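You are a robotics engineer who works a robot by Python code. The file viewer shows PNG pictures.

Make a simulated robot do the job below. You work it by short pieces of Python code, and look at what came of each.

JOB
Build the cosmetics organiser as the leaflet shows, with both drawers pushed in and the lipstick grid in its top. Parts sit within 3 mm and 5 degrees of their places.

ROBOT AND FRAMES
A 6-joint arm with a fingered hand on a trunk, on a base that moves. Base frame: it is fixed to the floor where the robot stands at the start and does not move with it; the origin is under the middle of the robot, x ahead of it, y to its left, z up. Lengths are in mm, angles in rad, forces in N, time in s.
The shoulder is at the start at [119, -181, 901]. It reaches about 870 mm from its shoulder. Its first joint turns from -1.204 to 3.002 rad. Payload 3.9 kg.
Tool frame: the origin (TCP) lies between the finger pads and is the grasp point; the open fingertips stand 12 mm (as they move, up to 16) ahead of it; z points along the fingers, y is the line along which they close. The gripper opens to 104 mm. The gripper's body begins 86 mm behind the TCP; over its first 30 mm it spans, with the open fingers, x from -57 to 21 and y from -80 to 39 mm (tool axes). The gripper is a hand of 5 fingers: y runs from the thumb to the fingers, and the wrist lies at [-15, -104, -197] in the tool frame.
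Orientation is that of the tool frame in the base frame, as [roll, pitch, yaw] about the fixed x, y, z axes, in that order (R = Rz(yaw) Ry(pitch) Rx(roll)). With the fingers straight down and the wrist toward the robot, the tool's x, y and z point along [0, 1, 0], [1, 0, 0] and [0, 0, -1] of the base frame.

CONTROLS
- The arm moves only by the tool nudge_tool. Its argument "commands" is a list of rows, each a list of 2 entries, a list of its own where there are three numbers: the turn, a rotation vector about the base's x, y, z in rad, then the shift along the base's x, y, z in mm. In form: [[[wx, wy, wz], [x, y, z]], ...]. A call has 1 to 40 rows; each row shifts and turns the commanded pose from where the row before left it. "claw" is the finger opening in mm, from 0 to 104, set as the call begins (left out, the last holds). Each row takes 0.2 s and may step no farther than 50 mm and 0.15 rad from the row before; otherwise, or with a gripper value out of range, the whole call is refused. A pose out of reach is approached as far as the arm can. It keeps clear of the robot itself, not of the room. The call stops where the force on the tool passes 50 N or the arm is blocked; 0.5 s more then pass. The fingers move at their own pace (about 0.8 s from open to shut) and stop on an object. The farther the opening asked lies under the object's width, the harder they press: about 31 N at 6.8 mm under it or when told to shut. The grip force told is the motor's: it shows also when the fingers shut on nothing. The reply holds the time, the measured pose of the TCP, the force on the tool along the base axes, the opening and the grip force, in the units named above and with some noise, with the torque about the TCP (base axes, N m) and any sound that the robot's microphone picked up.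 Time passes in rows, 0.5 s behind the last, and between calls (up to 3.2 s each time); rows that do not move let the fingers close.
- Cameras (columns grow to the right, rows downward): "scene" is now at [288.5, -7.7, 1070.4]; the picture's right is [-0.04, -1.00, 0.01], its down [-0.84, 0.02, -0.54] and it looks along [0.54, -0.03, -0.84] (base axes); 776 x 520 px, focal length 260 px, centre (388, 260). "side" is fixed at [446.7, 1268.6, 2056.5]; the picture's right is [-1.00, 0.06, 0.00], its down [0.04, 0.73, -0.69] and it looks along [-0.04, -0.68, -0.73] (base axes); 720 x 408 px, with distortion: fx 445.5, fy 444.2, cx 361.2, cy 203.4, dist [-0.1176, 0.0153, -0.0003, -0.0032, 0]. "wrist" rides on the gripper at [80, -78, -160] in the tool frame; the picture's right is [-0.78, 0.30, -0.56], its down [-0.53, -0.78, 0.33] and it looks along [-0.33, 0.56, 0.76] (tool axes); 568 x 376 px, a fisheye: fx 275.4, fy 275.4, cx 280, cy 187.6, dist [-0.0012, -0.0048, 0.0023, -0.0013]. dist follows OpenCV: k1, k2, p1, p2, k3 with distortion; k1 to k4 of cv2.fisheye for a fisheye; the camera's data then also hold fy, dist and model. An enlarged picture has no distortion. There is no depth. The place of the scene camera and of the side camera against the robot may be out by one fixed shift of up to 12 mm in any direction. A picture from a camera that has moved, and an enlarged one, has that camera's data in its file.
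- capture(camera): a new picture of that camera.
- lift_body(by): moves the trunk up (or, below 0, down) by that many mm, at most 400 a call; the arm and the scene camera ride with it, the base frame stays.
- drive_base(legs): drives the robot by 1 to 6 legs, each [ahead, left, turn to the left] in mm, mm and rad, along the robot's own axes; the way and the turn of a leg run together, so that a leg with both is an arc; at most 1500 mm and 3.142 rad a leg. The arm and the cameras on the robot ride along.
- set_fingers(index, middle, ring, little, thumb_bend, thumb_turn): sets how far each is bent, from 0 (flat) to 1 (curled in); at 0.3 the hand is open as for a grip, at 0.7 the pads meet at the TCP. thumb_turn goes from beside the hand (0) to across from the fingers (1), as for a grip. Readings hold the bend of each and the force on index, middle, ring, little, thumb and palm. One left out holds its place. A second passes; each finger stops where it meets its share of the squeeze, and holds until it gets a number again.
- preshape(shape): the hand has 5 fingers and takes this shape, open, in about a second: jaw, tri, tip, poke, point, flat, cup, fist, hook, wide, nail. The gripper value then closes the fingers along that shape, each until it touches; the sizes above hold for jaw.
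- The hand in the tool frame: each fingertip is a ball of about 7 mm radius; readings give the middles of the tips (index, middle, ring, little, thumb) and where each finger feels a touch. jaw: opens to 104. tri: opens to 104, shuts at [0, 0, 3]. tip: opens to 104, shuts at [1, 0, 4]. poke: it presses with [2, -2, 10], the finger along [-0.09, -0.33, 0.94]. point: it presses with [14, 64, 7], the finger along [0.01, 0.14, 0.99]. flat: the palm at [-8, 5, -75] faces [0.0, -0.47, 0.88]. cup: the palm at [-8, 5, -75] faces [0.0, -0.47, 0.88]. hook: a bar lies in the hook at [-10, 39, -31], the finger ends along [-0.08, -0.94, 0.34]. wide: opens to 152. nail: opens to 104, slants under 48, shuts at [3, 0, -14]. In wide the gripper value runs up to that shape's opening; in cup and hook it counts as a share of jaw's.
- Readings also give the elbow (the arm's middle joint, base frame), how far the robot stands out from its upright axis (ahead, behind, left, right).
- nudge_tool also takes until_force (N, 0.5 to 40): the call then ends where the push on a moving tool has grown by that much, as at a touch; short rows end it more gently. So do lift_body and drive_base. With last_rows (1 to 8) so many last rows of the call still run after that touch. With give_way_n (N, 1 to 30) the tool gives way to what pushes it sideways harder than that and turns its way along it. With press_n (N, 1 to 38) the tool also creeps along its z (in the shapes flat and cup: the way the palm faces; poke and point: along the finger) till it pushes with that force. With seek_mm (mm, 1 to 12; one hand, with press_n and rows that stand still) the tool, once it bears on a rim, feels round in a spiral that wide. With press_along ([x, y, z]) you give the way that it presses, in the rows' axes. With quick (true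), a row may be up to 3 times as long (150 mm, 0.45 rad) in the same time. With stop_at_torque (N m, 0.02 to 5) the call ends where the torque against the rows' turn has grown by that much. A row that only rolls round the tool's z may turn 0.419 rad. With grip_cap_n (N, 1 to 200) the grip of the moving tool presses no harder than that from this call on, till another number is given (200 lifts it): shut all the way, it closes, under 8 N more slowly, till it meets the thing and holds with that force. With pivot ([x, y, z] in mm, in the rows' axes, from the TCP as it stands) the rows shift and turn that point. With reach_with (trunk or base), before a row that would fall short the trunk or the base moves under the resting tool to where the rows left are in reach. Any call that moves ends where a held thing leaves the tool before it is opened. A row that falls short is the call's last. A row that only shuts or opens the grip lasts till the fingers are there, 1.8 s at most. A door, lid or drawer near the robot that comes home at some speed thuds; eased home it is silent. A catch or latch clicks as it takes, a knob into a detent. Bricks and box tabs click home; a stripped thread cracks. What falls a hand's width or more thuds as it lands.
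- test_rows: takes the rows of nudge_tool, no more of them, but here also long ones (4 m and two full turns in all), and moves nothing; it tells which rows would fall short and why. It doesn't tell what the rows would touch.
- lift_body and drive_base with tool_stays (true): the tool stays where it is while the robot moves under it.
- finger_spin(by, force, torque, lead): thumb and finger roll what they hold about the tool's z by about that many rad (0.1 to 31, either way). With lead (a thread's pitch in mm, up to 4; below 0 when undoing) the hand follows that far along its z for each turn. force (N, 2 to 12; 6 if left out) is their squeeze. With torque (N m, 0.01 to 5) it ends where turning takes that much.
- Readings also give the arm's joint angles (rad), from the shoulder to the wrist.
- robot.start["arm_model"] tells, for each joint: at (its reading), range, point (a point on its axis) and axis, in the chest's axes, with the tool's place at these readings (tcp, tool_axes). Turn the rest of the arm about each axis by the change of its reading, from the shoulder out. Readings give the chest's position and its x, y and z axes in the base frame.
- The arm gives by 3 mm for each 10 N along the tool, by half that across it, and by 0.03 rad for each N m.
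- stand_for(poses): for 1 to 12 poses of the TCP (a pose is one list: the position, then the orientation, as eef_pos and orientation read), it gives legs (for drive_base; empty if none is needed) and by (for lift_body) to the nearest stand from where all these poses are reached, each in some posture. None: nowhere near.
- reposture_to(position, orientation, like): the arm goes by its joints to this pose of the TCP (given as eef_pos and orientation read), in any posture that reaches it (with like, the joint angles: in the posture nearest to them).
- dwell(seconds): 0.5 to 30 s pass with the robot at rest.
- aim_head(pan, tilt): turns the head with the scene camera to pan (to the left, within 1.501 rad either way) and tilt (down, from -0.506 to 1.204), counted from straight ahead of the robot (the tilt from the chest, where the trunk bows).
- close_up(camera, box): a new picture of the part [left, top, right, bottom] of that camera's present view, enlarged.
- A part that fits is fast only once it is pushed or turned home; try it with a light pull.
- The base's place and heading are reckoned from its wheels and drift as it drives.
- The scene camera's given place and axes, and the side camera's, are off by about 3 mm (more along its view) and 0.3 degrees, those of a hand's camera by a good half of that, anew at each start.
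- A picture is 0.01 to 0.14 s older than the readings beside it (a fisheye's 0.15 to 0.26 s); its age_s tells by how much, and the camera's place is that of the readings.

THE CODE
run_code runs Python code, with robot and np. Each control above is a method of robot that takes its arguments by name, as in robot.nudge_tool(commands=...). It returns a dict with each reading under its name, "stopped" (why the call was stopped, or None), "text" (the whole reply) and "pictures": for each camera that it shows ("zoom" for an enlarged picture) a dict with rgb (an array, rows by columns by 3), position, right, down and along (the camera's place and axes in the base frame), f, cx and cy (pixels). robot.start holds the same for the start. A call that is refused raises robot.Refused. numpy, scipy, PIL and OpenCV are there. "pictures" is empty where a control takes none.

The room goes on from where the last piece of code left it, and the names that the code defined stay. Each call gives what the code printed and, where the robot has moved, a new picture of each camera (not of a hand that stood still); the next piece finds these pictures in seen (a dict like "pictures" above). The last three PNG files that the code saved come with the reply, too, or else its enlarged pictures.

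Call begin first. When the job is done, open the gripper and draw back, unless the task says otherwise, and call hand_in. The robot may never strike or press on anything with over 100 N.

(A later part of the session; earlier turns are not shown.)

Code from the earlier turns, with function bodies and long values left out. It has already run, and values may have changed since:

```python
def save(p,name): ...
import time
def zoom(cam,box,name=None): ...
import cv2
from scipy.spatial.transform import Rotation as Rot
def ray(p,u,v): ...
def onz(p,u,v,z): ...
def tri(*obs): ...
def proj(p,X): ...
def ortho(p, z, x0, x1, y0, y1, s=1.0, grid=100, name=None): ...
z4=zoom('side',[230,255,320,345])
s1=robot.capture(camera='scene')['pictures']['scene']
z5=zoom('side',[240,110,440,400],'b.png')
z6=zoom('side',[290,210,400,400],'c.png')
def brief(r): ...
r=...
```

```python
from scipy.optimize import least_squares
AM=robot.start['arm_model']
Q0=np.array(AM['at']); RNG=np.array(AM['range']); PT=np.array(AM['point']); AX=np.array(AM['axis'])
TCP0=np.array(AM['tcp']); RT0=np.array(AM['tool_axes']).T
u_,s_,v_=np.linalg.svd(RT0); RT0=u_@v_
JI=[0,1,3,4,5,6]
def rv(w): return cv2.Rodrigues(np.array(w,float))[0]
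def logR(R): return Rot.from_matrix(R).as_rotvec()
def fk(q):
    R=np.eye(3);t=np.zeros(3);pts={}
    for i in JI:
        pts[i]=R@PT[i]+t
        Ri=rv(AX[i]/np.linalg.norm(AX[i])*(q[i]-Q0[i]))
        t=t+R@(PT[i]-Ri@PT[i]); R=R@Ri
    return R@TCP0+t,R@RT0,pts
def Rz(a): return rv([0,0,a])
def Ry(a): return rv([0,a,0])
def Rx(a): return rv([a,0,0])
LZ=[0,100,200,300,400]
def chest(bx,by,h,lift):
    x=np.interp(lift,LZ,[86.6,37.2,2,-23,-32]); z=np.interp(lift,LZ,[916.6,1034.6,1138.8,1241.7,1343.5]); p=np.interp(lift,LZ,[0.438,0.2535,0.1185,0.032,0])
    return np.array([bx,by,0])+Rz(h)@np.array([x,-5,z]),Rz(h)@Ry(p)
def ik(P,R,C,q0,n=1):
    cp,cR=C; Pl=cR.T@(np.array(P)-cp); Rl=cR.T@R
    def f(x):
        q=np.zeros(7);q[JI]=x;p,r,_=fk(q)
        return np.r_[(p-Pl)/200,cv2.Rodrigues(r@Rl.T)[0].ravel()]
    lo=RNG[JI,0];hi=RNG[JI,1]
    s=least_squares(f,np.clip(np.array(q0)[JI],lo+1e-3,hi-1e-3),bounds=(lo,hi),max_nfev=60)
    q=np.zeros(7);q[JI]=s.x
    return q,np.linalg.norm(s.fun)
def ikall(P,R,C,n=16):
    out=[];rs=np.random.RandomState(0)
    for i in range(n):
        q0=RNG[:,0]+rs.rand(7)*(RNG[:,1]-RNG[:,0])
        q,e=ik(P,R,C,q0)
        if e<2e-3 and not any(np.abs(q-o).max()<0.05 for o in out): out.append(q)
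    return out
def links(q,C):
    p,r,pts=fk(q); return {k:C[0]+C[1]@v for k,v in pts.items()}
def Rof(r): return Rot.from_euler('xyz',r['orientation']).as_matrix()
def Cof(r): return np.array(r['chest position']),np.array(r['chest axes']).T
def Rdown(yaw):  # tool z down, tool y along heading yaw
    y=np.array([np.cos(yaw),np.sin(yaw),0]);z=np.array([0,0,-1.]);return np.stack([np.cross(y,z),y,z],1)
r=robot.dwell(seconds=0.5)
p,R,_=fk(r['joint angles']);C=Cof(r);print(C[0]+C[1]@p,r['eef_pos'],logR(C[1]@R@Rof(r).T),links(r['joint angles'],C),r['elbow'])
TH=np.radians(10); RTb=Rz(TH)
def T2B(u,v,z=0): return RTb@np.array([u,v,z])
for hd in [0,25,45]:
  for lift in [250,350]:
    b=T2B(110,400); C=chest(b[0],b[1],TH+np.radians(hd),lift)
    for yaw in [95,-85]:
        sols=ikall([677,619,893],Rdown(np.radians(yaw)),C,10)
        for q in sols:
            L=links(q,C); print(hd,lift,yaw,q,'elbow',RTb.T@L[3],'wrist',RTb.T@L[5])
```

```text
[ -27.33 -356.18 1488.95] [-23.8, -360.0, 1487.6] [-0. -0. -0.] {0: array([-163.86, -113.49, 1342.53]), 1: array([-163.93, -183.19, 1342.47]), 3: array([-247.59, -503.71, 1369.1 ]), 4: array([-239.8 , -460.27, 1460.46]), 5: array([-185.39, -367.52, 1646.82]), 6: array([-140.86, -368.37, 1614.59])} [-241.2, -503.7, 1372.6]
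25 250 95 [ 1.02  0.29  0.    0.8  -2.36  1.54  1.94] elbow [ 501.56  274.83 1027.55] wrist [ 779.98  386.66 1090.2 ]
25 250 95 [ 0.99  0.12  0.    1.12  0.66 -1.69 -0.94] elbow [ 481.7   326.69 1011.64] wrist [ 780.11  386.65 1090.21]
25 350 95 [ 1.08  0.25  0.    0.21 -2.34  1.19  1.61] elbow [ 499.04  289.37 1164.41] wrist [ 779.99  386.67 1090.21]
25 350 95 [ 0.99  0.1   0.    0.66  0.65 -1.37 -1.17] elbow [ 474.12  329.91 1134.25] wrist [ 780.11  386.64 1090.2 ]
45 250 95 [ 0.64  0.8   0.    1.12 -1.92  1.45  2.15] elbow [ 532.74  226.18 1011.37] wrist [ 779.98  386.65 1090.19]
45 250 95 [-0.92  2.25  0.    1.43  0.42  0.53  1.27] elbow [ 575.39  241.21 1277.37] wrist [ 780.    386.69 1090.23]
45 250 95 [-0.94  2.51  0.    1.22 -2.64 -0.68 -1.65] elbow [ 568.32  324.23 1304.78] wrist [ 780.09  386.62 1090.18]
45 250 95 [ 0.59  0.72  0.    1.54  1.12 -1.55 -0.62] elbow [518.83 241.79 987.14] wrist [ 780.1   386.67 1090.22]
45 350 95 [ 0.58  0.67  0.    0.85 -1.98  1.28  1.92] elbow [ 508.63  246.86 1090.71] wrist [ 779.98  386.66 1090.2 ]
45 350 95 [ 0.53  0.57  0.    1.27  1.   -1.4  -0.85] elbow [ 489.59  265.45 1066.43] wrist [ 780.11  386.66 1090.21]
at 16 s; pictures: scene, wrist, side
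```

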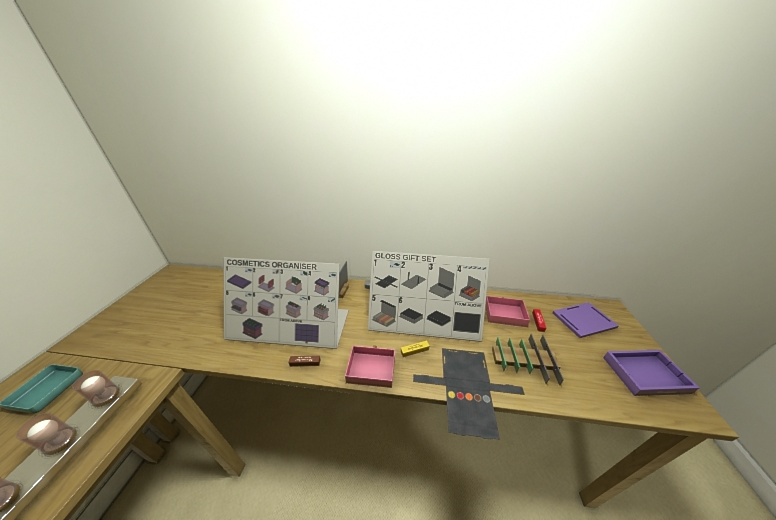

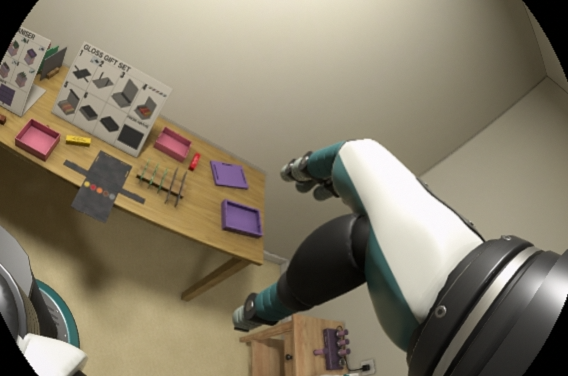

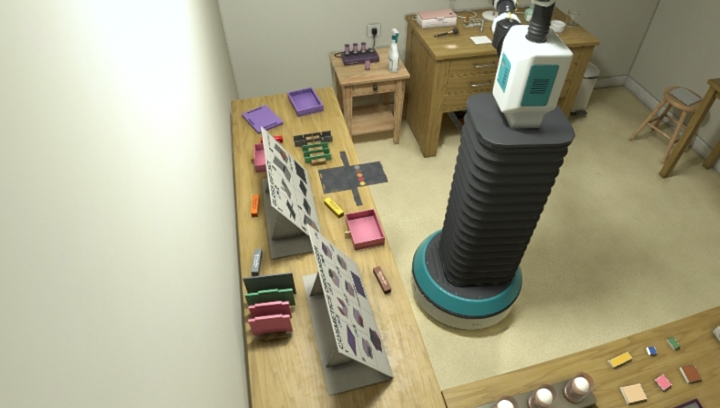

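```python
AXn=AX/np.maximum(np.linalg.norm(AX,axis=1,keepdims=True),1e-9)
def skew(a): return np.array([[0,-a[2],a[1]],[a[2],0,-a[0]],[-a[1],a[0],0]])
KS=[skew(a) for a in AXn]
def fkb(q):
    N=len(q);R=np.tile(np.eye(3),(N,1,1));t=np.zeros((N,3));P=[];A=[]
    for i in JI:
        P.append(R@PT[i]+t);A.append(R@AXn[i])
        a=(q[:,i]-Q0[i])[:,None,None];Ri=np.eye(3)+np.sin(a)*KS[i]+(1-np.cos(a))*(KS[i]@KS[i])
        t=t+np.einsum('nij,nj->ni',R,PT[i]-Ri@PT[i]);R=R@Ri
    return R@TCP0+t,R@RT0,np.stack(P,1),np.stack(A,1)
def ikb(Pl,Rl,q,it=40):
    q=q.copy()
    for k in range(it):
        p,R,P,A=fkb(q)
        e=np.c_[(Pl-p)/300,Rot.from_matrix(Rl@R.transpose(0,2,1)).as_rotvec()]
        J=np.concatenate([np.cross(A,p[:,None]-P)/300,A],2).transpose(0,2,1)
        lam=1e-5+0.02*(e**2).sum(1)
        dq=np.linalg.solve(J.transpose(0,2,1)@J+lam[:,None,None]*np.eye(6),(J.transpose(0,2,1)@e[...,None]))[...,0]
        dq*=np.minimum(1,0.5/np.maximum(np.abs(dq).max(1,keepdims=True),1e-9))
        q[:,JI]=np.clip(q[:,JI]+dq,RNG[JI,0],RNG[JI,1])
    p,R,P,A=fkb(q)
    e=np.c_[(Pl-p)/300,Rot.from_matrix(Rl@R.transpose(0,2,1)).as_rotvec()]
    J=np.concatenate([np.cross(A,p[:,None]-P)/300,A],2)
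    return q,np.linalg.norm(e,axis=1),P,np.linalg.svd(J,compute_uv=False)[:,-1]
def quadpts(a,b,c,d,n=14):
    s=np.linspace(0,1,n);S,T=np.meshgrid(s,s);S=S.ravel()[:,None];T=T.ravel()[:,None]
    return (1-T)*((1-S)*np.array(a)+S*np.array(b))+T*((1-S)*np.array(d)+S*np.array(c))
from scipy.spatial import cKDTree
LEAF=np.r_[quadpts([558,398,1055],[473,812,1055],[325,775,788],[414,373,788],40),quadpts([667,327,1055],[741,-98,1055],[597,-125,788],[522,296,788],40)]
LT=cKDTree(LEAF)
def armclear(Pw):  # Pw N,6,3 joint points world ; returns distance of link axes to leaflets / table
    s=np.linspace(0,1,8)[None,:,None]
    pts=np.concatenate([Pw[:,1:2]*(1-s)+Pw[:,2:3]*s,Pw[:,2:3]*(1-s)+Pw[:,3:4]*s,Pw[:,3:4]*(1-s)+Pw[:,4:5]*s],1)
    d=LT.query(pts.reshape(-1,3))[0].reshape(len(Pw),-1)
    uu=pts@RTb[:,0]
    dt=np.hypot(np.maximum(pts[...,2]-788,0),np.maximum(339-uu,0))
    return np.minimum(d,dt).min(1)
def search(poses,stands,nseed=8,top=12,show=True):
    rs=np.random.RandomState(1)
    Cs=[chest(*s) for s in stands];cp=np.repeat(np.array([c[0] for c in Cs]),nseed,0);cR=np.repeat(np.array([c[1] for c in Cs]),nseed,0)
    N=len(cp);q=RNG[:,0]+rs.rand(N,7)*(RNG[:,1]-RNG[:,0]);idx=np.repeat(np.arange(len(stands)),nseed)
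    clr=np.full(N,1e9);mar=np.full(N,9.);sg=np.full(N,9.);qs=[]
    for k,(P,R) in enumerate(poses):
        qn,e,Pj,sv=ikb(np.einsum('nji,nj->ni',cR,np.array(P)-cp),cR.transpose(0,2,1)@R,q,40 if k==0 else 15)
        ok=e<3e-3
        if k: ok&=np.abs(qn-q).max(1)<1.2
        Pw=cp[:,None]+np.einsum('nij,nkj->nki',cR,Pj)
        clr=np.minimum(clr,armclear(Pw));mar=np.minimum(mar,np.minimum(qn-RNG[:,0],RNG[:,1]-qn)[:,JI].min(1));sg=np.minimum(sg,sv)
        qs.append(qn);qs=[a[ok] for a in qs];q=qn[ok];cp=cp[ok];cR=cR[ok];idx=idx[ok];clr=clr[ok];mar=mar[ok];sg=sg[ok]
        if len(q)==0: print('none at',k);return []
    sc=np.minimum(np.minimum((clr-55)/100,mar/0.4),sg/0.15)
    out=[];seenk=set()
    for i in np.argsort(-sc):
        key=(idx[i],tuple(np.round(qs[0][i],1)))
        if key in seenk: continue
        seenk.add(key);out.append((stands[idx[i]],[a[i] for a in qs],sc[i]))
        if show and len(out)<=top:
            s=stands[idx[i]];uv=RTb.T@np.array([s[0],s[1],0])
            print('uv',np.round(uv[:2]),'hd',round(np.degrees(s[2])),'lift',s[3],'clr',round(clr[i]),'mar %.2f sg %.2f'%(mar[i],sg[i]),qs[0][i][JI],qs[-1][i][JI])
    return out
def mkstands(us,vs,hs,ls): return [(*T2B(u,v)[:2],np.radians(h),l) for u in us for v in vs for h in hs for l in ls]
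t=time.time()
Rg=Rdown(np.radians(95))
st=mkstands([60,100],[150,250,350,430],[10,30,50,70,90,110],[200,300,400])
o=search([([677,619,z],Rg) for z in (893,1000,1100,1200)],st,top=16)
print(time.time()-t)
Rg2=Rdown(np.radians(-85))
o=search([([677,619,z],Rg2) for z in (893,1000,1100,1200)],st,top=6)
```

```text
uv [100. 250.] hd 70 lift 200 clr 122 mar 0.21 sg 0.21 [-0.71  2.12  1.34  0.03  0.53  1.75] [-0.36  2.36  0.88 -0.15  1.23  2.16]
uv [ 60. 350.] hd 70 lift 200 clr 105 mar 0.37 sg 0.15 [-0.54  1.84  1.19 -0.32  0.75  1.81] [-0.27  2.19  0.75 -0.29  1.4   2.05]
uv [ 60. 250.] hd 70 lift 200 clr 119 mar 0.18 sg 0.11 [-0.85  2.18  1.15  0.24  0.66  1.62] [-0.62  2.39  0.52  0.03  1.4   2.05]
uv [100. 350.] hd 70 lift 300 clr 144 mar 0.16 sg 0.15 [-1.    1.97  1.36  0.35  0.46  1.28] [-0.22  2.01  1.15 -0.56  1.09  2.18]
uv [ 60. 150.] hd 90 lift 200 clr 95 mar 0.28 sg 0.06 [-0.58  1.79  0.98 -0.33  0.73  1.99] [-0.5   2.16  0.32 -0.22  1.48  2.15]
uv [ 60. 430.] hd 70 lift 300 clr 127 mar 0.15 sg 0.07 [-1.    1.83  1.15  0.2   0.67  1.29] [-0.12  1.88  0.95 -0.66  1.3   2.05]
uv [100. 150.] hd 90 lift 400 clr 83 mar 0.44 sg 0.15 [ 0.46  0.87  0.47 -1.7   0.92  1.95] [ 0.72  1.2   0.95 -1.87  1.46  2.48]
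uv [100. 150.] hd 90 lift 300 clr 143 mar 0.08 sg 0.13 [-1.07  1.94  1.19  0.46  0.41  1.44] [-0.27  1.98  0.93 -0.63  1.07  2.36]
uv [ 60. 430.] hd 70 lift 400 clr 73 mar 0.60 sg 0.05 [ 0.25  0.94  1.03  1.44 -1.1  -1.02] [-0.09  1.82  1.37  2.27 -1.03 -0.76]
uv [100. 150.] hd 90 lift 300 clr 71 mar 0.15 sg 0.11 [ 0.23  1.08  1.31  1.27 -1.03 -0.37] [ 1.1   1.04  1.28  1.01 -1.85 -0.31]
uv [ 60. 430.] hd 50 lift 200 clr 113 mar 0.06 sg 0.11 [-0.91  2.35  1.17  0.39  0.79  1.36] [-0.68  2.51  0.55  0.2   1.51  1.84]
uv [100. 350.] hd 50 lift 400 clr 66 mar 0.14 sg 0.12 [ 0.86  0.3   0.65  0.77 -1.23 -1.14] [ 1.11  0.37  1.19  0.77 -1.87 -0.68]
uv [ 60. 350.] hd 70 lift 400 clr 63 mar 0.31 sg 0.16 [ 0.51  0.76  0.89  1.17 -1.17 -1.  ] [ 0.8   1.01  1.34  1.24 -1.7  -0.53]
uv [ 60. 150.] hd 90 lift 200 clr 63 mar 0.12 sg 0.06 [ 0.37  1.31  1.3   1.49 -1.14 -0.38] [ 2.04  0.8   0.5   0.26 -1.89 -0.77]
uv [ 60. 350.] hd 70 lift 400 clr 61 mar 0.33 sg 0.12 [ 0.62  0.79  0.37 -1.79  1.1   1.64] [ 0.89  1.05  0.9  -1.94  1.64  2.21]
uv [100. 150.] hd 90 lift 200 clr 60 mar 0.45 sg 0.05 [-0.2   1.61  1.12 -0.92  0.79  2.33] [-0.13  2.11  0.74 -0.55  1.31  2.34]
1.324887752532959
none at 3
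at 16 s; pictures: none, as the robot has not moved
```

```python
sc=seen['scene']
for nm,uv,z in [('legR',(590,505),0),('leg2',(238,476),0),('cornerR',(738,436),788),('t2 corner',(183,372),788),('far R',(622,299),788)]:
    X=onz(sc,*uv,z);print(nm,X,RTb.T@X)
sd=seen['side']
for nm,uv,z in [('sidetable legs',(398,143),0),('desk leg',(428,156),0),('robot base',(467,280),250)]:
    X=onz(sd,*uv,z);print(nm,X,RTb.T@X)
OC=np.array([818,-501,802.]);OY=np.radians(32)
def O(x,y,z): return OC+Rz(OY)@np.array([x,y,z])
print('org uv',RTb.T@OC)
st=mkstands([-20,40,100],[-700,-600,-500,-400],[-20,0,20,40,60,80],[100,200,300,400])
print('sideL');o=search([(O(0,77,z),Rdown(OY+np.pi/2)) for z in (95,160,220)],st,top=6)
print('sideR');o=search([(O(0,-77,z),Rdown(OY-np.pi/2)) for z in (95,160,220)],st,top=6)
print('back');o=search([(O(55,0,z),Rdown(OY)) for z in (95,160,240)],st,top=6)
```

```text
legR [ 506.12 -734.51    0.  ] [ 370.88 -811.24    0.  ]
leg2 [125.27 852.56   0.  ] [271.41 817.86   0.  ]
cornerR [ 478.92 -771.02  788.  ] [ 337.76 -842.47  788.  ]
t2 corner [186.1  811.12 788.  ] [324.12 766.49 788.  ]
far R [1009.04 -695.87  788.  ] [ 872.87 -860.52  788.  ]
sidetable legs [   29.99 -1257.       0.  ] [ -188.74 -1243.12     0.  ]
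desk leg [ -166.18 -1100.55     0.  ] [ -354.76 -1054.97     0.  ]
robot base [-134.63  109.54  250.  ] [-113.56  131.25  250.  ]
org uv [ 718.58 -635.43  802.  ]
sideL
uv [ 100. -400.] hd 40 lift 200 clr 306 mar 0.54 sg 0.23 [-0.61  1.99  1.32 -0.27  1.18  1.08] [-0.32  2.03  1.27 -0.36  1.42  1.28]
uv [ 100. -600.] hd 60 lift 400 clr 306 mar 0.60 sg 0.19 [ 0.17  0.82  1.43  1.41 -1.4  -1.21] [ 0.16  1.1   1.68  1.65 -1.41 -0.97]
uv [ 100. -600.] hd 60 lift 400 clr 306 mar 0.52 sg 0.24 [ 0.23  0.82  0.97 -1.67  1.39  1.5 ] [ 0.23  1.02  1.23 -1.52  1.49  1.76]
uv [  40. -600.] hd 60 lift 200 clr 306 mar 0.59 sg 0.19 [-0.56  1.9   1.27 -0.29  1.06  1.33] [-0.27  1.95  1.21 -0.42  1.3   1.54]
uv [ 100. -600.] hd 60 lift 300 clr 272 mar 0.42 sg 0.17 [ 0.2   1.02  1.24 -1.5   1.44  1.73] [ 0.34  1.18  1.35 -1.4   1.58  1.92]
uv [ 100. -700.] hd 60 lift 200 clr 306 mar 0.42 sg 0.25 [-0.61  2.11  1.54 -0.1   0.77  1.38] [-0.34  2.15  1.48 -0.25  1.01  1.63]
sideR
uv [ 100. -400.] hd 40 lift 200 clr 306 mar 0.46 sg 0.23 [-0.44  2.08  1.44 -1.7   1.19 -1.26] [-0.14  2.11  1.41 -1.65  1.43 -1.46]
uv [ 100. -400.] hd 20 lift 400 clr 298 mar 0.41 sg 0.21 [ 0.76  0.14  0.66 -0.54 -1.27  1.4 ] [ 0.8   0.16  1.01 -0.5  -1.6   1.19]
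uv [ 100. -500.] hd 20 lift 400 clr 302 mar 0.37 sg 0.20 [ 0.8  -0.03  0.61 -0.67 -1.33  1.52] [ 0.83 -0.03  0.97 -0.65 -1.64  1.28]
uv [ -20. -600.] hd 60 lift 200 clr 306 mar 0.36 sg 0.21 [-0.65  2.17  1.48  1.61 -1.21  2.29] [-0.38  2.2   1.45  1.66 -1.45  2.11]
uv [  40. -400.] hd 40 lift 400 clr 301 mar 0.35 sg 0.19 [ 0.64  0.5   0.7  -0.25 -1.3   1.47] [ 0.65  0.6   1.07 -0.16 -1.65  1.33]
uv [ -20. -500.] hd 60 lift 200 clr 306 mar 0.46 sg 0.13 [-0.41  1.88  1.04 -1.71  1.3  -1.41] [-0.12  1.94  1.01 -1.78  1.55 -1.59]
back
uv [  40. -500.] hd 40 lift 400 clr 297 mar 0.64 sg 0.28 [ 0.55  0.45  1.04  0.44 -0.99 -0.1 ] [ 0.62  0.55  1.36  0.48 -1.37  0.02]
uv [  40. -600.] hd 40 lift 400 clr 299 mar 0.63 sg 0.27 [ 0.67  0.25  0.93  0.21 -0.96 -0.01] [ 0.74  0.3   1.26  0.22 -1.37  0.04]
uv [  40. -400.] hd 40 lift 400 clr 306 mar 0.74 sg 0.23 [ 0.48  0.64  1.01  0.7  -0.95 -0.23] [ 0.51  0.8   1.35  0.75 -1.27 -0.03]
uv [  40. -700.] hd 60 lift 400 clr 281 mar 0.61 sg 0.34 [ 0.41  0.49  1.17  0.24 -1.02  0.36] [ 0.49  0.62  1.49  0.34 -1.4   0.4 ]
uv [ -20. -600.] hd 60 lift 400 clr 306 mar 0.78 sg 0.22 [ 0.46  0.68  0.94  0.52 -0.88  0.14] [ 0.45  0.87  1.3   0.62 -1.22  0.28]
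uv [ 100. -500.] hd 40 lift 400 clr 273 mar 0.57 sg 0.33 [ 0.3   0.48  1.41  0.42 -1.08  0.07] [ 0.4   0.62  1.69  0.53 -1.43  0.2 ]
at 16 s; pictures: none, as the robot has not moved
```

```python
def state():
    global ST
    ST=robot.dwell(seconds=0.5); return ST
def eul(R): return Rot.from_matrix(R).as_euler('xyz').tolist()
r=state();C=Cof(r)
qt=np.array([-0.35,2.1,0,1.45,-0.7,1.25,0.3])
p,R,_=fk(qt);print(C[0]+C[1]@p,C[1]@R)
Pt=np.array([330,-470,1330.]);Rt=Rdown(0)
q,e=ik(Pt,Rt,C,qt);print(q,e,links(q,C))
r=robot.reposture_to(position=Pt.tolist(),orientation=eul(Rt),like=q.tolist());print(r['text'])
```

```text
[ 264.62 -435.81 1219.96] [[-0.47 -0.65  0.59]
 [-0.84  0.55 -0.06]
 [-0.28 -0.52 -0.8 ]]
[-0.29  2.22  0.    1.26 -0.68  0.85  2.81] 1.051662532000718e-12 {0: array([-163.96, -113.49, 1342.53]), 1: array([-164.06, -183.19, 1342.5 ]), 3: array([ -79.19, -447.48, 1525.23]), 4: array([  10.64, -493.65, 1534.96]), 5: array([ 225.48, -484.97, 1527.17]), 6: array([ 258.61, -485.01, 1483.29])}
clock: 24.3
eef_pos: [331.0, -470.7, 1330.5]
orientation: [3.139, -0.005, 1.569]
force: [-0.1, -0.5, -0.1]
moment: [-0.03, 0.01, 0.04]
finger_gap: 103.8
grasp_force: 0.2
shape: jaw
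bend: [0.3, 0.3, 0.3, 0.3, 0.3, 0.97]
finger forces: [0.1, 0.1, 0.1, 0.1, 0.0, 0.0]
fingertips: [[6.4, 58.0, 2.9], [-10.9, 59.8, 3.6], [-27.6, 58.4, -0.7], [-42.8, 57.8, -18.9], [0.0, -58.3, 2.5]]
joint angles: [-0.258, 2.211, 0.0, 1.283, -0.709, 0.862, 2.84]
elbow: [-81.8, -447.8, 1526.9]
trunk travel left (down, up): [-446.0, 11.0]
robot x, y, heading: [-169.8, 2.0, -0.0]
stands out: [576.0, 301.0, 284.0, 592.0]
chest position: [-199.9, -5.3, 1341.5]
chest axes: [[1.0, 0.0004, -0.0014], [-0.0004, 1.0, 0.004], [0.0014, -0.004, 1.0]]
head pan, tilt: [0.3, 0.6]
at 24 s; pictures: scene, wrist, side
```

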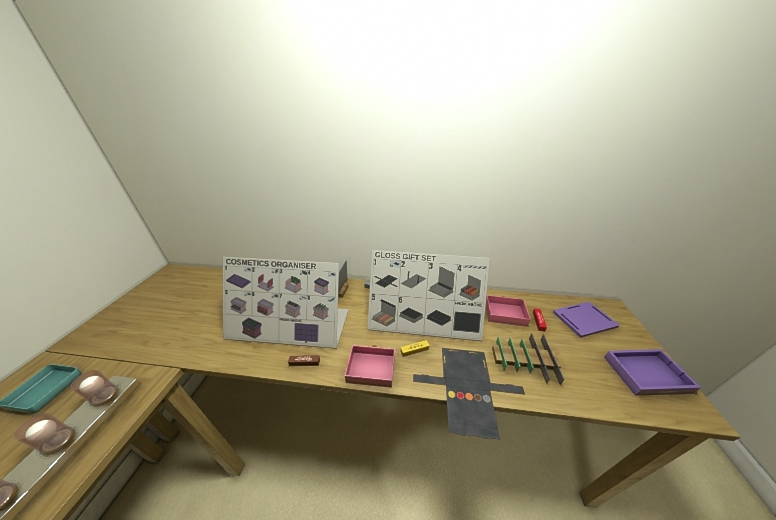

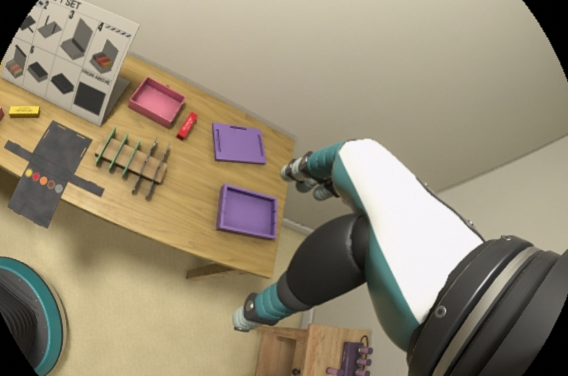

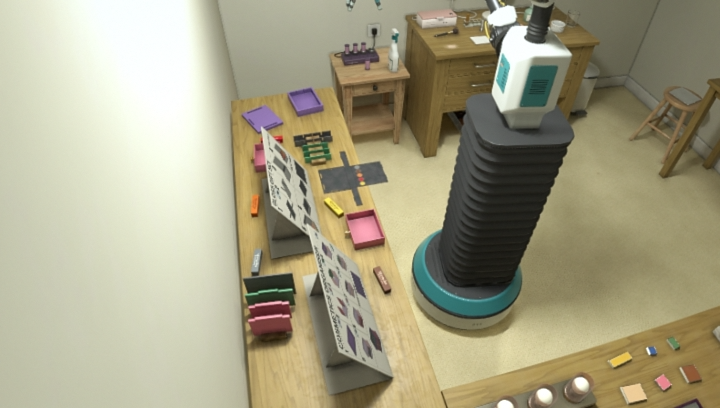

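```python
r=robot.lift_body(by=-190);brief(r);print(r['chest position'],r['joint angles'],r['stands out'],r['trunk travel left (down, up)'])
zz=zoom('side',[390,60,590,340],'a.png')
robot.aim_head(pan=0,tilt=1.2)
```

```text
stop: None | pos [ 329.2 -468.7 1141.2] ori [3.137, 0.0, 1.567] F [-0.2, 0.1, 0.1] M [-0.02, -0.01, 0.0] gap 103.8 gf 0.0
[-171.1, -5.4, 1152.3] [-0.014, 2.129, 0.0, 1.365, -0.874, 0.922, 2.925] [575.0, 301.0, 284.0, 589.0] [-256.0, 201.0]
at 29 s; pictures: scene, wrist, side, a.png
```

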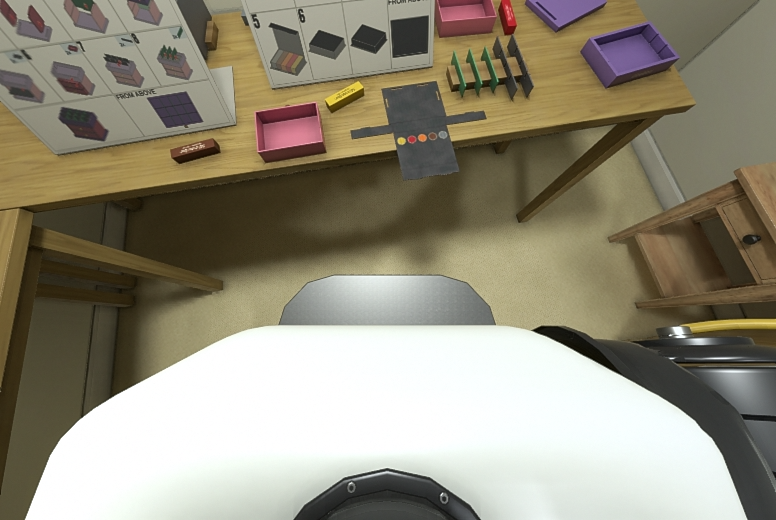

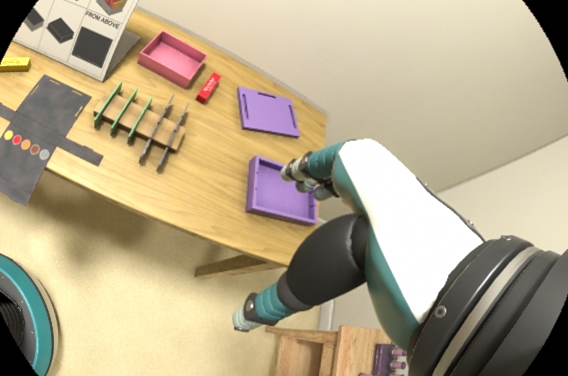

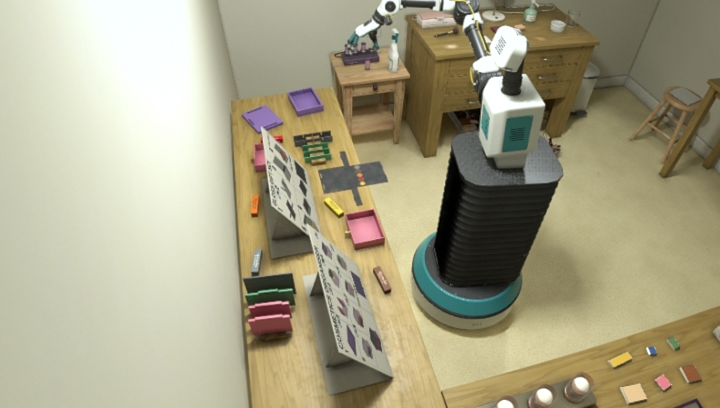

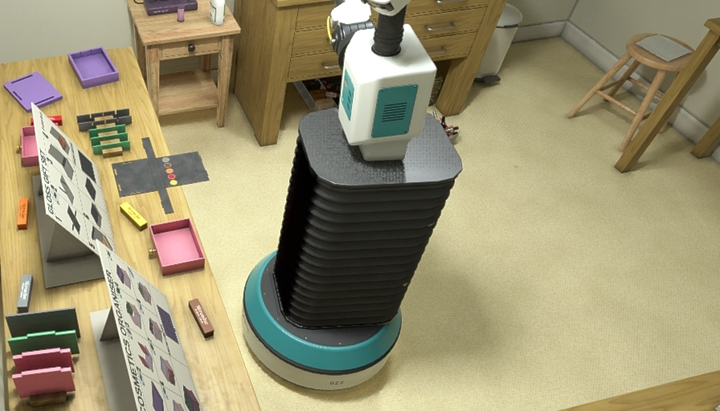

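```python
sc=seen['scene']
for z in (900,930,960):
    print(z,[onz(sc,*uv,z)[:2]-[-169.8,2] for uv in [(335,275),(441,275),(303,284),(285,305),(279,324),(495,324)]])
    print('  ',[onz(zz,*uv,z)[:2]-[-169.8,2] for uv in [(299,127),(316,176),(345,184),(440,181),(461,168),(433,117),(318,111)]])
print(RTb.T@onz(sc,520,221,0),RTb.T@onz(sc,222,290,0),RTb.T@onz(sc,610,240,0),RTb.T@onz(sc,637,305,0))
```

```text
900 [array([184.97,  80.91]), array([184.73, -92.43]), array([170.15, 132.09]), array([136.46, 157.86]), array([107.14, 164.2 ]), array([ 106.91, -172.13])]
   [array([ 161.14, -135.54]), array([156.65,  73.27]), array([ 86.19, 108.36]), array([-170.72,  111.81]), array([-246.17,   64.97]), array([-247.06, -158.75]), array([  88.91, -207.34])]
930 [array([178.66,  74.56]), array([178.44, -86.31]), array([164.91, 122.05]), array([133.64, 145.96]), array([106.43, 151.85]), array([ 106.21, -160.27])]
   [array([172.95, -99.17]), array([168.58, 104.23]), array([ 99.95, 138.41]), array([-150.3 ,  141.77]), array([-223.79,   96.14]), array([-224.66, -121.77]), array([ 102.6 , -169.11])]
960 [array([172.35,  68.2 ]), array([172.14, -80.19]), array([159.66, 112.01]), array([130.82, 134.07]), array([105.72, 139.5 ]), array([ 105.52, -148.41])]
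   [array([184.77, -62.8 ]), array([180.51, 135.18]), array([113.7 , 168.45]), array([-129.88,  171.72]), array([-201.42,  127.31]), array([-202.26,  -84.8 ]), array([ 116.28, -130.87])]
[ 370.88 -797.6    -0.  ] [272.28 811.41   0.  ] [  181.16 -1236.32     0.  ] [ -167.23 -1233.49     0.  ]
at 29 s; pictures: none, as the robot has not moved
```

```python
def upd(r):
    global ST
    ST=r; return r
def pos(): return np.array(ST['eef_pos'])
def ori(): return Rof(ST)
def xyh(): return np.array(ST['robot x, y, heading'])
def wrap(a): return (a+np.pi)%(2*np.pi)-np.pi
def turn_to(h):
    r=upd(robot.drive_base(legs=[[0,0,float(wrap(h-xyh()[2]))]]))
    if r['stopped']: raise Exception(r['text'])
def slide_to(u,v,**kw):
    x,y,h=xyh(); d=Rz(-h)@(T2B(u,v)-np.array([x,y,0]))
    r=upd(robot.drive_base(legs=[[float(d[0]),float(d[1]),0]],**kw))
    if r['stopped']: raise Exception(r['text'])
def where():
    x,y,h=xyh();print('robot uv',(RTb.T@np.array([x,y,0]))[:2],'hd',round(np.degrees(h),1),'lift',-ST['trunk travel left (down, up)'][0]-46,'q',np.array(ST['joint angles'])[JI],'tcp uv',RTb.T@pos(),'elbow uv',RTb.T@np.array(ST['elbow']))
def interp(P0,R0,P1,R1,step,rstep):
    w=logR(R1@R0.T);d=np.array(P1,float)-P0
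    n=int(max(1,np.ceil(np.linalg.norm(d)/step),np.ceil(np.linalg.norm(w)/rstep)))
    return n,w,d
def simpath(wps,q=None,C=None,P0=None,R0=None,verbose=True):
    C=C or Cof(ST);q=np.array(ST['joint angles'] if q is None else q,float)[None]
    P0=pos() if P0 is None else P0;R0=ori() if R0 is None else R0
    mar=9;clr=1e9;sg=9;ok=True
    for P1,R1 in wps:
        n,w,d=interp(P0,R0,P1,R1,30,0.1)
        for k in range(1,n+1):
            P=P0+d*k/n;R=rv(w*k/n)@R0
            qn,e,Pj,sv=ikb((C[1].T@(P-C[0]))[None],(C[1].T@R)[None],q,12)
            if e[0]>5e-3 or np.abs(qn-q).max()>0.6:
                if verbose: print('sim fails at',P,'e',e,qn[0][JI])
                return False,q[0]
            q=qn;mar=min(mar,np.minimum(q-RNG[:,0],RNG[:,1]-q)[0,JI].min());sg=min(sg,sv[0])
            clr=min(clr,armclear(C[0]+Pj@C[1].T)[0])
        P0=np.array(P1,float);R0=R1
    if verbose: print('sim ok mar %.2f sg %.2f clr %.0f'%(mar,sg,clr),q[0][JI])
    return clr>70,q[0]
def go(P=None,R=None,step=30,rstep=0.1,check=True,settle=0,**kw):
    P=pos() if P is None else np.array(P,float);R=ori() if R is None else R
    if check:
        ok,_=simpath([(P,R)],verbose=False)
        if not ok: simpath([(P,R)]); raise Exception('path not ok')
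    n,w,d=interp(pos(),ori(),P,R,step,rstep)
    rows=[[(w/n).tolist(),(d/n).tolist()]]*n+[[[0,0,0],[0,0,0]]]*settle
    while rows:
        r=upd(robot.nudge_tool(commands=rows[:40],**kw));rows=rows[40:]
        if r['stopped']: print('STOPPED:',r['stopped']);break
    return r
def rel(d,w=(0,0,0),n=1,settle=0,**kw):
    d=np.array(d,float);w=np.array(w,float)
    return upd(robot.nudge_tool(commands=[[(w/n).tolist(),(d/n).tolist()]]*n+[[[0,0,0],[0,0,0]]]*settle,**kw))
state()
turn_to(np.radians(40));where()
slide_to(-120,-500);where()
slide_to(90,-500);where()
upd(robot.aim_head(pan=-0.6,tilt=0.6));
```

```text
robot uv [-171.2    25.92] hd 40.7 lift 212.0 q [-0.02  2.13  1.36 -0.87  0.92  2.92] tcp uv [ 502.46 -122.51 1140.2 ] elbow uv [ 143.87 -320.86 1321.4 ]
robot uv [-121.33 -484.8 ] hd 40.3 lift 212.0 q [-0.02  2.13  1.36 -0.87  0.92  2.92] tcp uv [ 547.98 -639.47 1141.8 ] elbow uv [ 190.22 -842.94 1319.5 ]
robot uv [  90.69 -505.53] hd 40.3 lift 212.0 q [-0.02  2.13  1.36 -0.87  0.92  2.92] tcp uv [ 760.04 -661.12 1139.4 ] elbow uv [ 395.68 -864.54 1319.3 ]
at 40 s; pictures: scene, wrist, side
```

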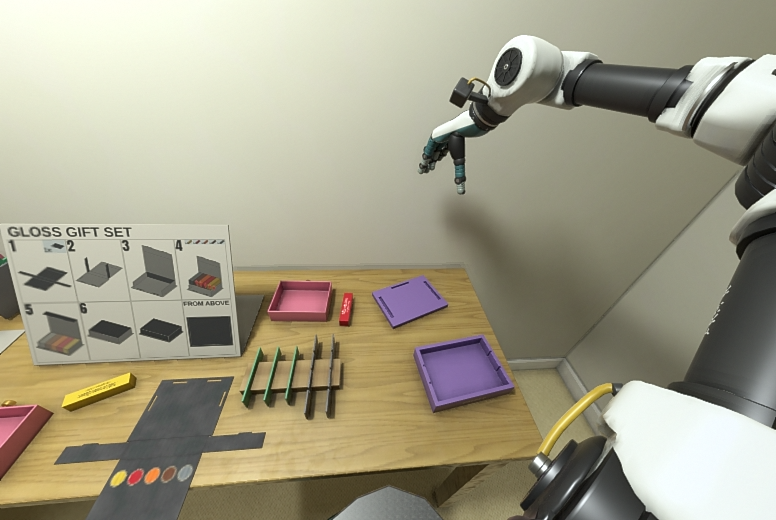

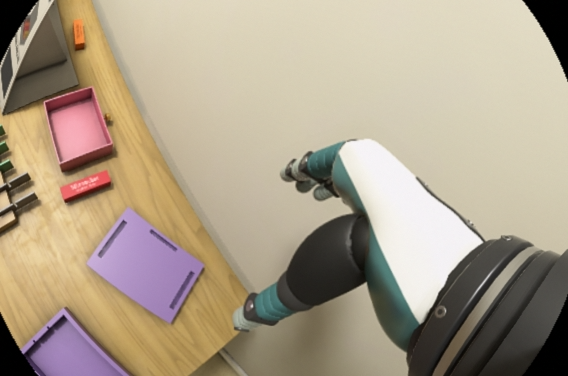

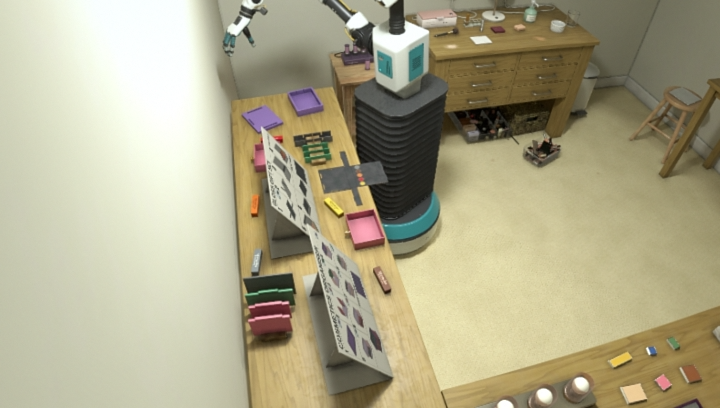

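```python
def cap(cam):
    return robot.capture(camera=cam)['pictures'][cam]
def zoomat(cam,pts,margin=8,name=None,minw=None,p=None):
    p=p or cap(cam); uv=proj(p,pts);H,W=p['rgb'].shape[:2]
    a=uv.min(0)-margin;b=uv.max(0)+margin;c=(a+b)/2;h=(b-a)/2
    h=np.maximum(h,[W/12,H/12])
    box=[max(0,c[0]-h[0]),max(0,c[1]-h[1]),min(W,c[0]+h[0]),min(H,c[1]+h[1])]
    z=zoom(cam,box,name); z['cam']=cam; z['tool']=(pos(),ori()); return z
basepts=[O(x,y,0) for x in(-68,68) for y in(-93,93)]
V=[]
go(O(0,40,200),Rdown(OY+np.pi/2),settle=3);brief(ST);where()
V.append(zoomat('wrist',basepts,name='a.png'))
V.append(zoomat('scene',basepts,name='b.png'))
print({a:b for a,b in V[0].items() if a!='rgb'})
```

```text
stop: None | pos [ 795.9 -468.7 1001.9] ori [3.14, -0.002, -2.587] F [0.7, -0.2, 0.2] M [-0.01, 0.0, 0.0] gap 103.8 gf 0.1
robot uv [  90.58 -505.61] hd 40.2 lift 212.0 q [-0.56  2.23  1.29 -0.09  1.25  1.19] tcp uv [ 702.42 -599.79 1001.9 ] elbow uv [ 471.12 -793.77 1288.2 ]
{'position': array([ 768.2, -576.5, 1160.4]), 'right': array([0.5 , 0.66, 0.56]), 'down': array([ 0.86, -0.38, -0.33]), 'along': array([-0.01,  0.65, -0.76]), 'f': 582.0, 'cx': 592.7, 'cy': -23.7, 'age_s': 0.176, 'cam': 'wrist', 'tool': (array([ 795.9, -468.7, 1001.9]), array([[-0.85, -0.53, -0.  ],
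       [-0.53,  0.85,  0.  ],
       [ 0.  ,  0.  , -1.  ]]))}
at 43 s; pictures: scene, wrist, side, a.png, b.png
```

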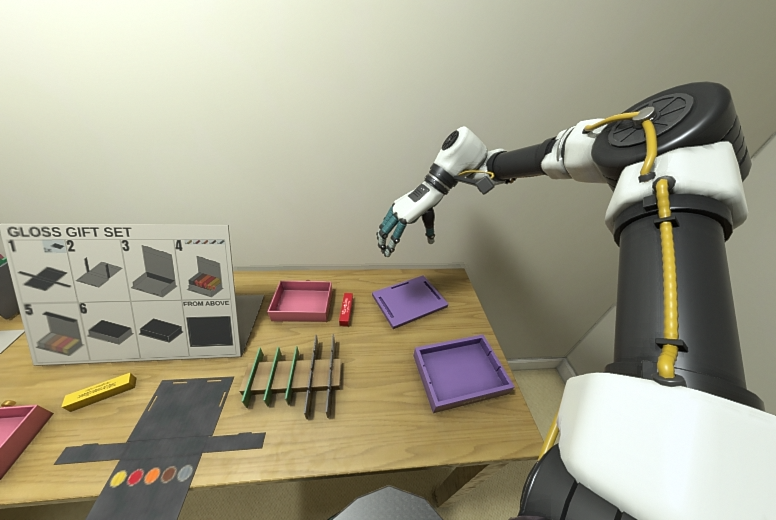

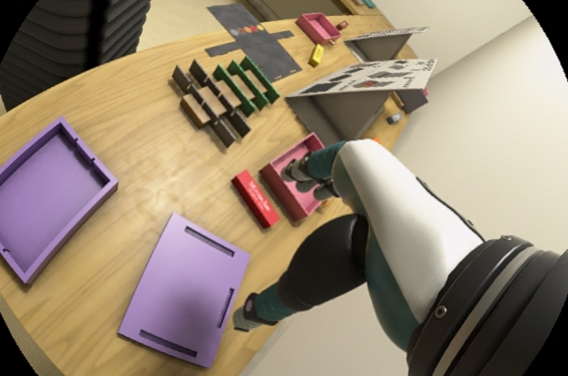

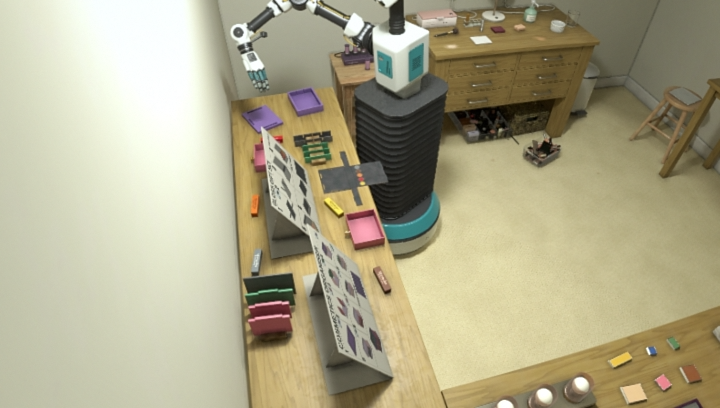

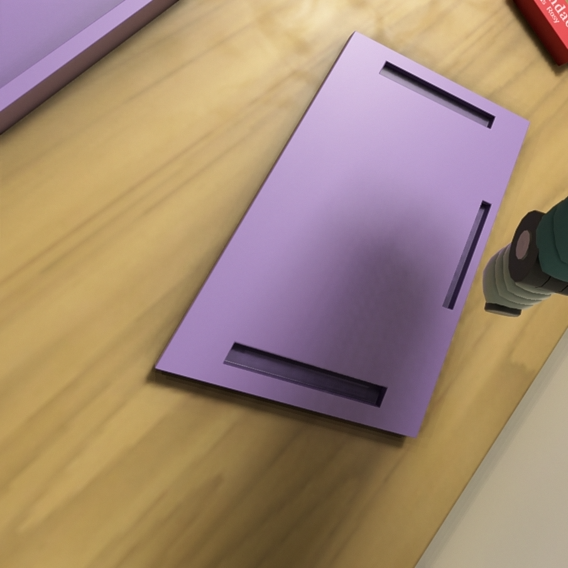

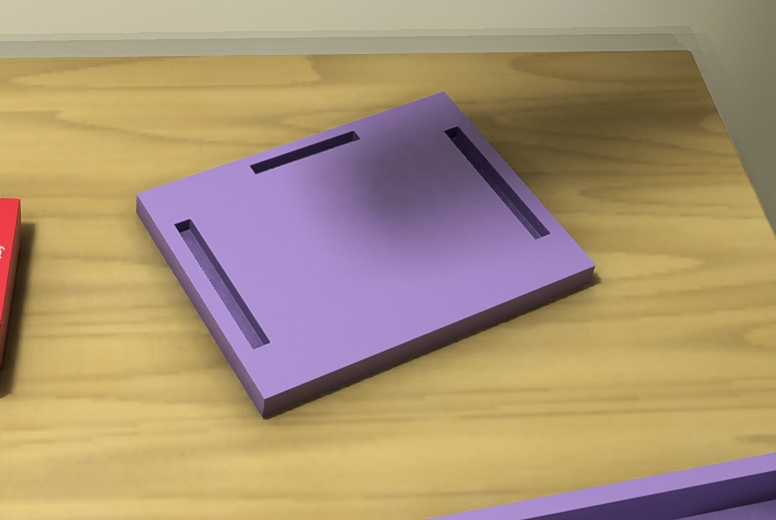

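```python
c=[onz(V[0],*uv,802) for uv in [(355,32),(529,120),(415,436),(155,370)]];print(c)
c2=[onz(V[1],*uv,802) for uv in [(263,400),(136,194),(444,92),(595,266)]];print(c2)
OC=np.mean(c,0);d=c[1]-c[0]+c[2]-c[3];OY=np.arctan2(d[1],d[0]);print(OC,np.degrees(OY))
basepts=[O(x,y,0) for x in(-68,68) for y in(-93,93)]
for i,(P,yaw) in enumerate([(O(40,20,130),OY+np.pi/2),(O(20,70,170),OY+np.pi*0.75),(O(-60,70,170),OY+np.pi)]):
    go(P,Rdown(yaw),settle=3);where()
    V.append(zoomat('wrist',basepts,name='abc'[i]+'.png'))
```

```text
[array([ 721.14, -456.06,  802.  ]), array([ 826.57, -384.95,  802.  ]), array([ 923.44, -531.82,  802.  ]), array([ 817.79, -602.89,  802.  ])]
[array([ 719.85, -451.35,  802.  ]), array([ 830.73, -379.03,  802.  ]), array([ 929.54, -529.57,  802.  ]), array([ 818.97, -601.51,  802.  ])]
[ 822.23 -493.93  802.  ] 33.961472757059724
robot uv [  90.58 -505.61] hd 40.2 lift 212.0 q [-0.94  2.36  1.    0.18  1.31  0.95] tcp uv [ 754.   -593.45  931.8 ] elbow uv [ 517.55 -736.05 1245.4 ]
sim fails at [ 799.72 -424.7   972.  ] e [0.01] [-0.98  2.57  0.85  0.01  1.73  0.45]
Traceback (most recent call last):
  File "code18", line 7, in <module>
    go(P,Rdown(yaw),settle=3);where()
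    ~~^^^^^^^^^^^^^^^^^^^^^^^
  File "code16", line 43, in go
    if not ok: simpath([(P,R)]); raise Exception('path not ok')
                                 ^^^^^^^^^^^^^^^^^^^^^^^^^^^^^^
Exception: path not ok
at 46 s; pictures: scene, wrist, side, a.png
```

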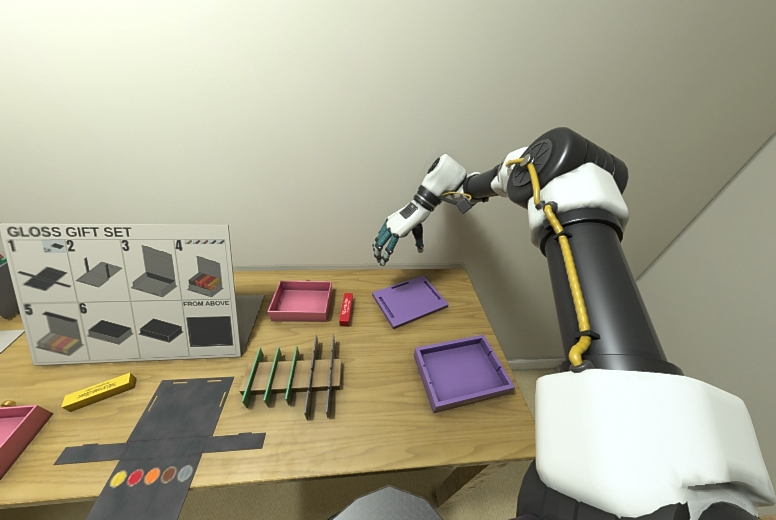

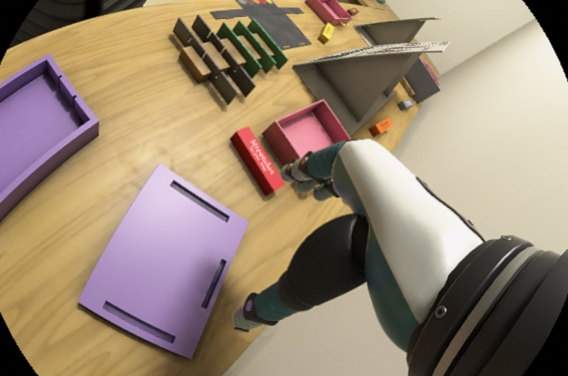

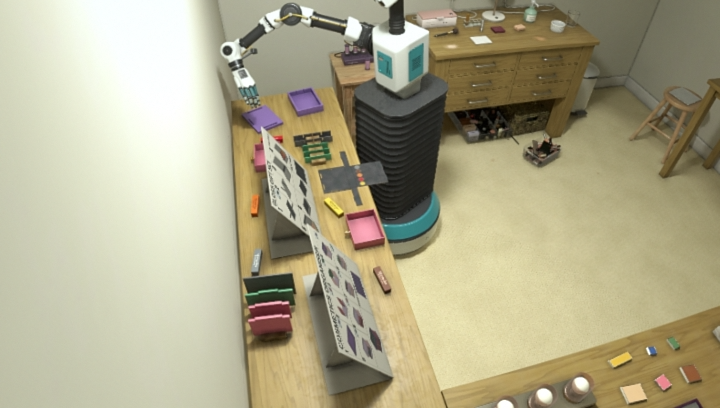

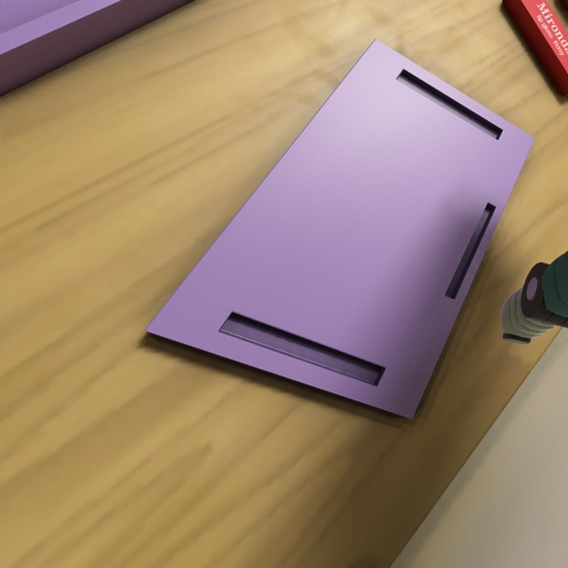

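```python
WALL=885
def armclear(Pw):
    s=np.linspace(0,1,8)[None,:,None]
    pts=np.concatenate([Pw[:,1:2]*(1-s)+Pw[:,2:3]*s,Pw[:,2:3]*(1-s)+Pw[:,3:4]*s,Pw[:,3:4]*(1-s)+Pw[:,4:5]*s],1)
    d=LT.query(pts.reshape(-1,3))[0].reshape(len(Pw),-1)
    uu=pts@RTb[:,0]
    dt=np.hypot(np.maximum(pts[...,2]-788,0),np.maximum(339-uu,0))
    return np.minimum(np.minimum(d,dt),WALL-uu).min(1)
for i,(P,yaw) in enumerate([(O(-20,-20,130),OY+np.pi*0.25),(O(-40,-90,130),OY+0.15),(O(-20,-40,260),OY+0.3)]):
    go(P,Rdown(yaw),settle=3);where()
    V.append(zoomat('wrist',basepts,name='abc'[i]+'.png'))
```

```text
robot uv [  90.6  -505.51] hd 40.3 lift 212.0 q [-0.29  1.78  1.46 -0.69  0.81  2.  ] tcp uv [ 714.   -656.76  931.  ] elbow uv [ 419.64 -895.68 1201.7 ]
sim fails at [ 826.69 -551.99  931.43] e [0.14] [-0.4   1.87  1.47 -0.75  0.59  2.32]
Traceback (most recent call last):
  File "code19", line 11, in <module>
    go(P,Rdown(yaw),settle=3);where()
    ~~^^^^^^^^^^^^^^^^^^^^^^^
  File "code16", line 43, in go
    if not ok: simpath([(P,R)]); raise Exception('path not ok')
                                 ^^^^^^^^^^^^^^^^^^^^^^^^^^^^^^
Exception: path not ok
at 48 s; pictures: scene, wrist, side, a.png
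```

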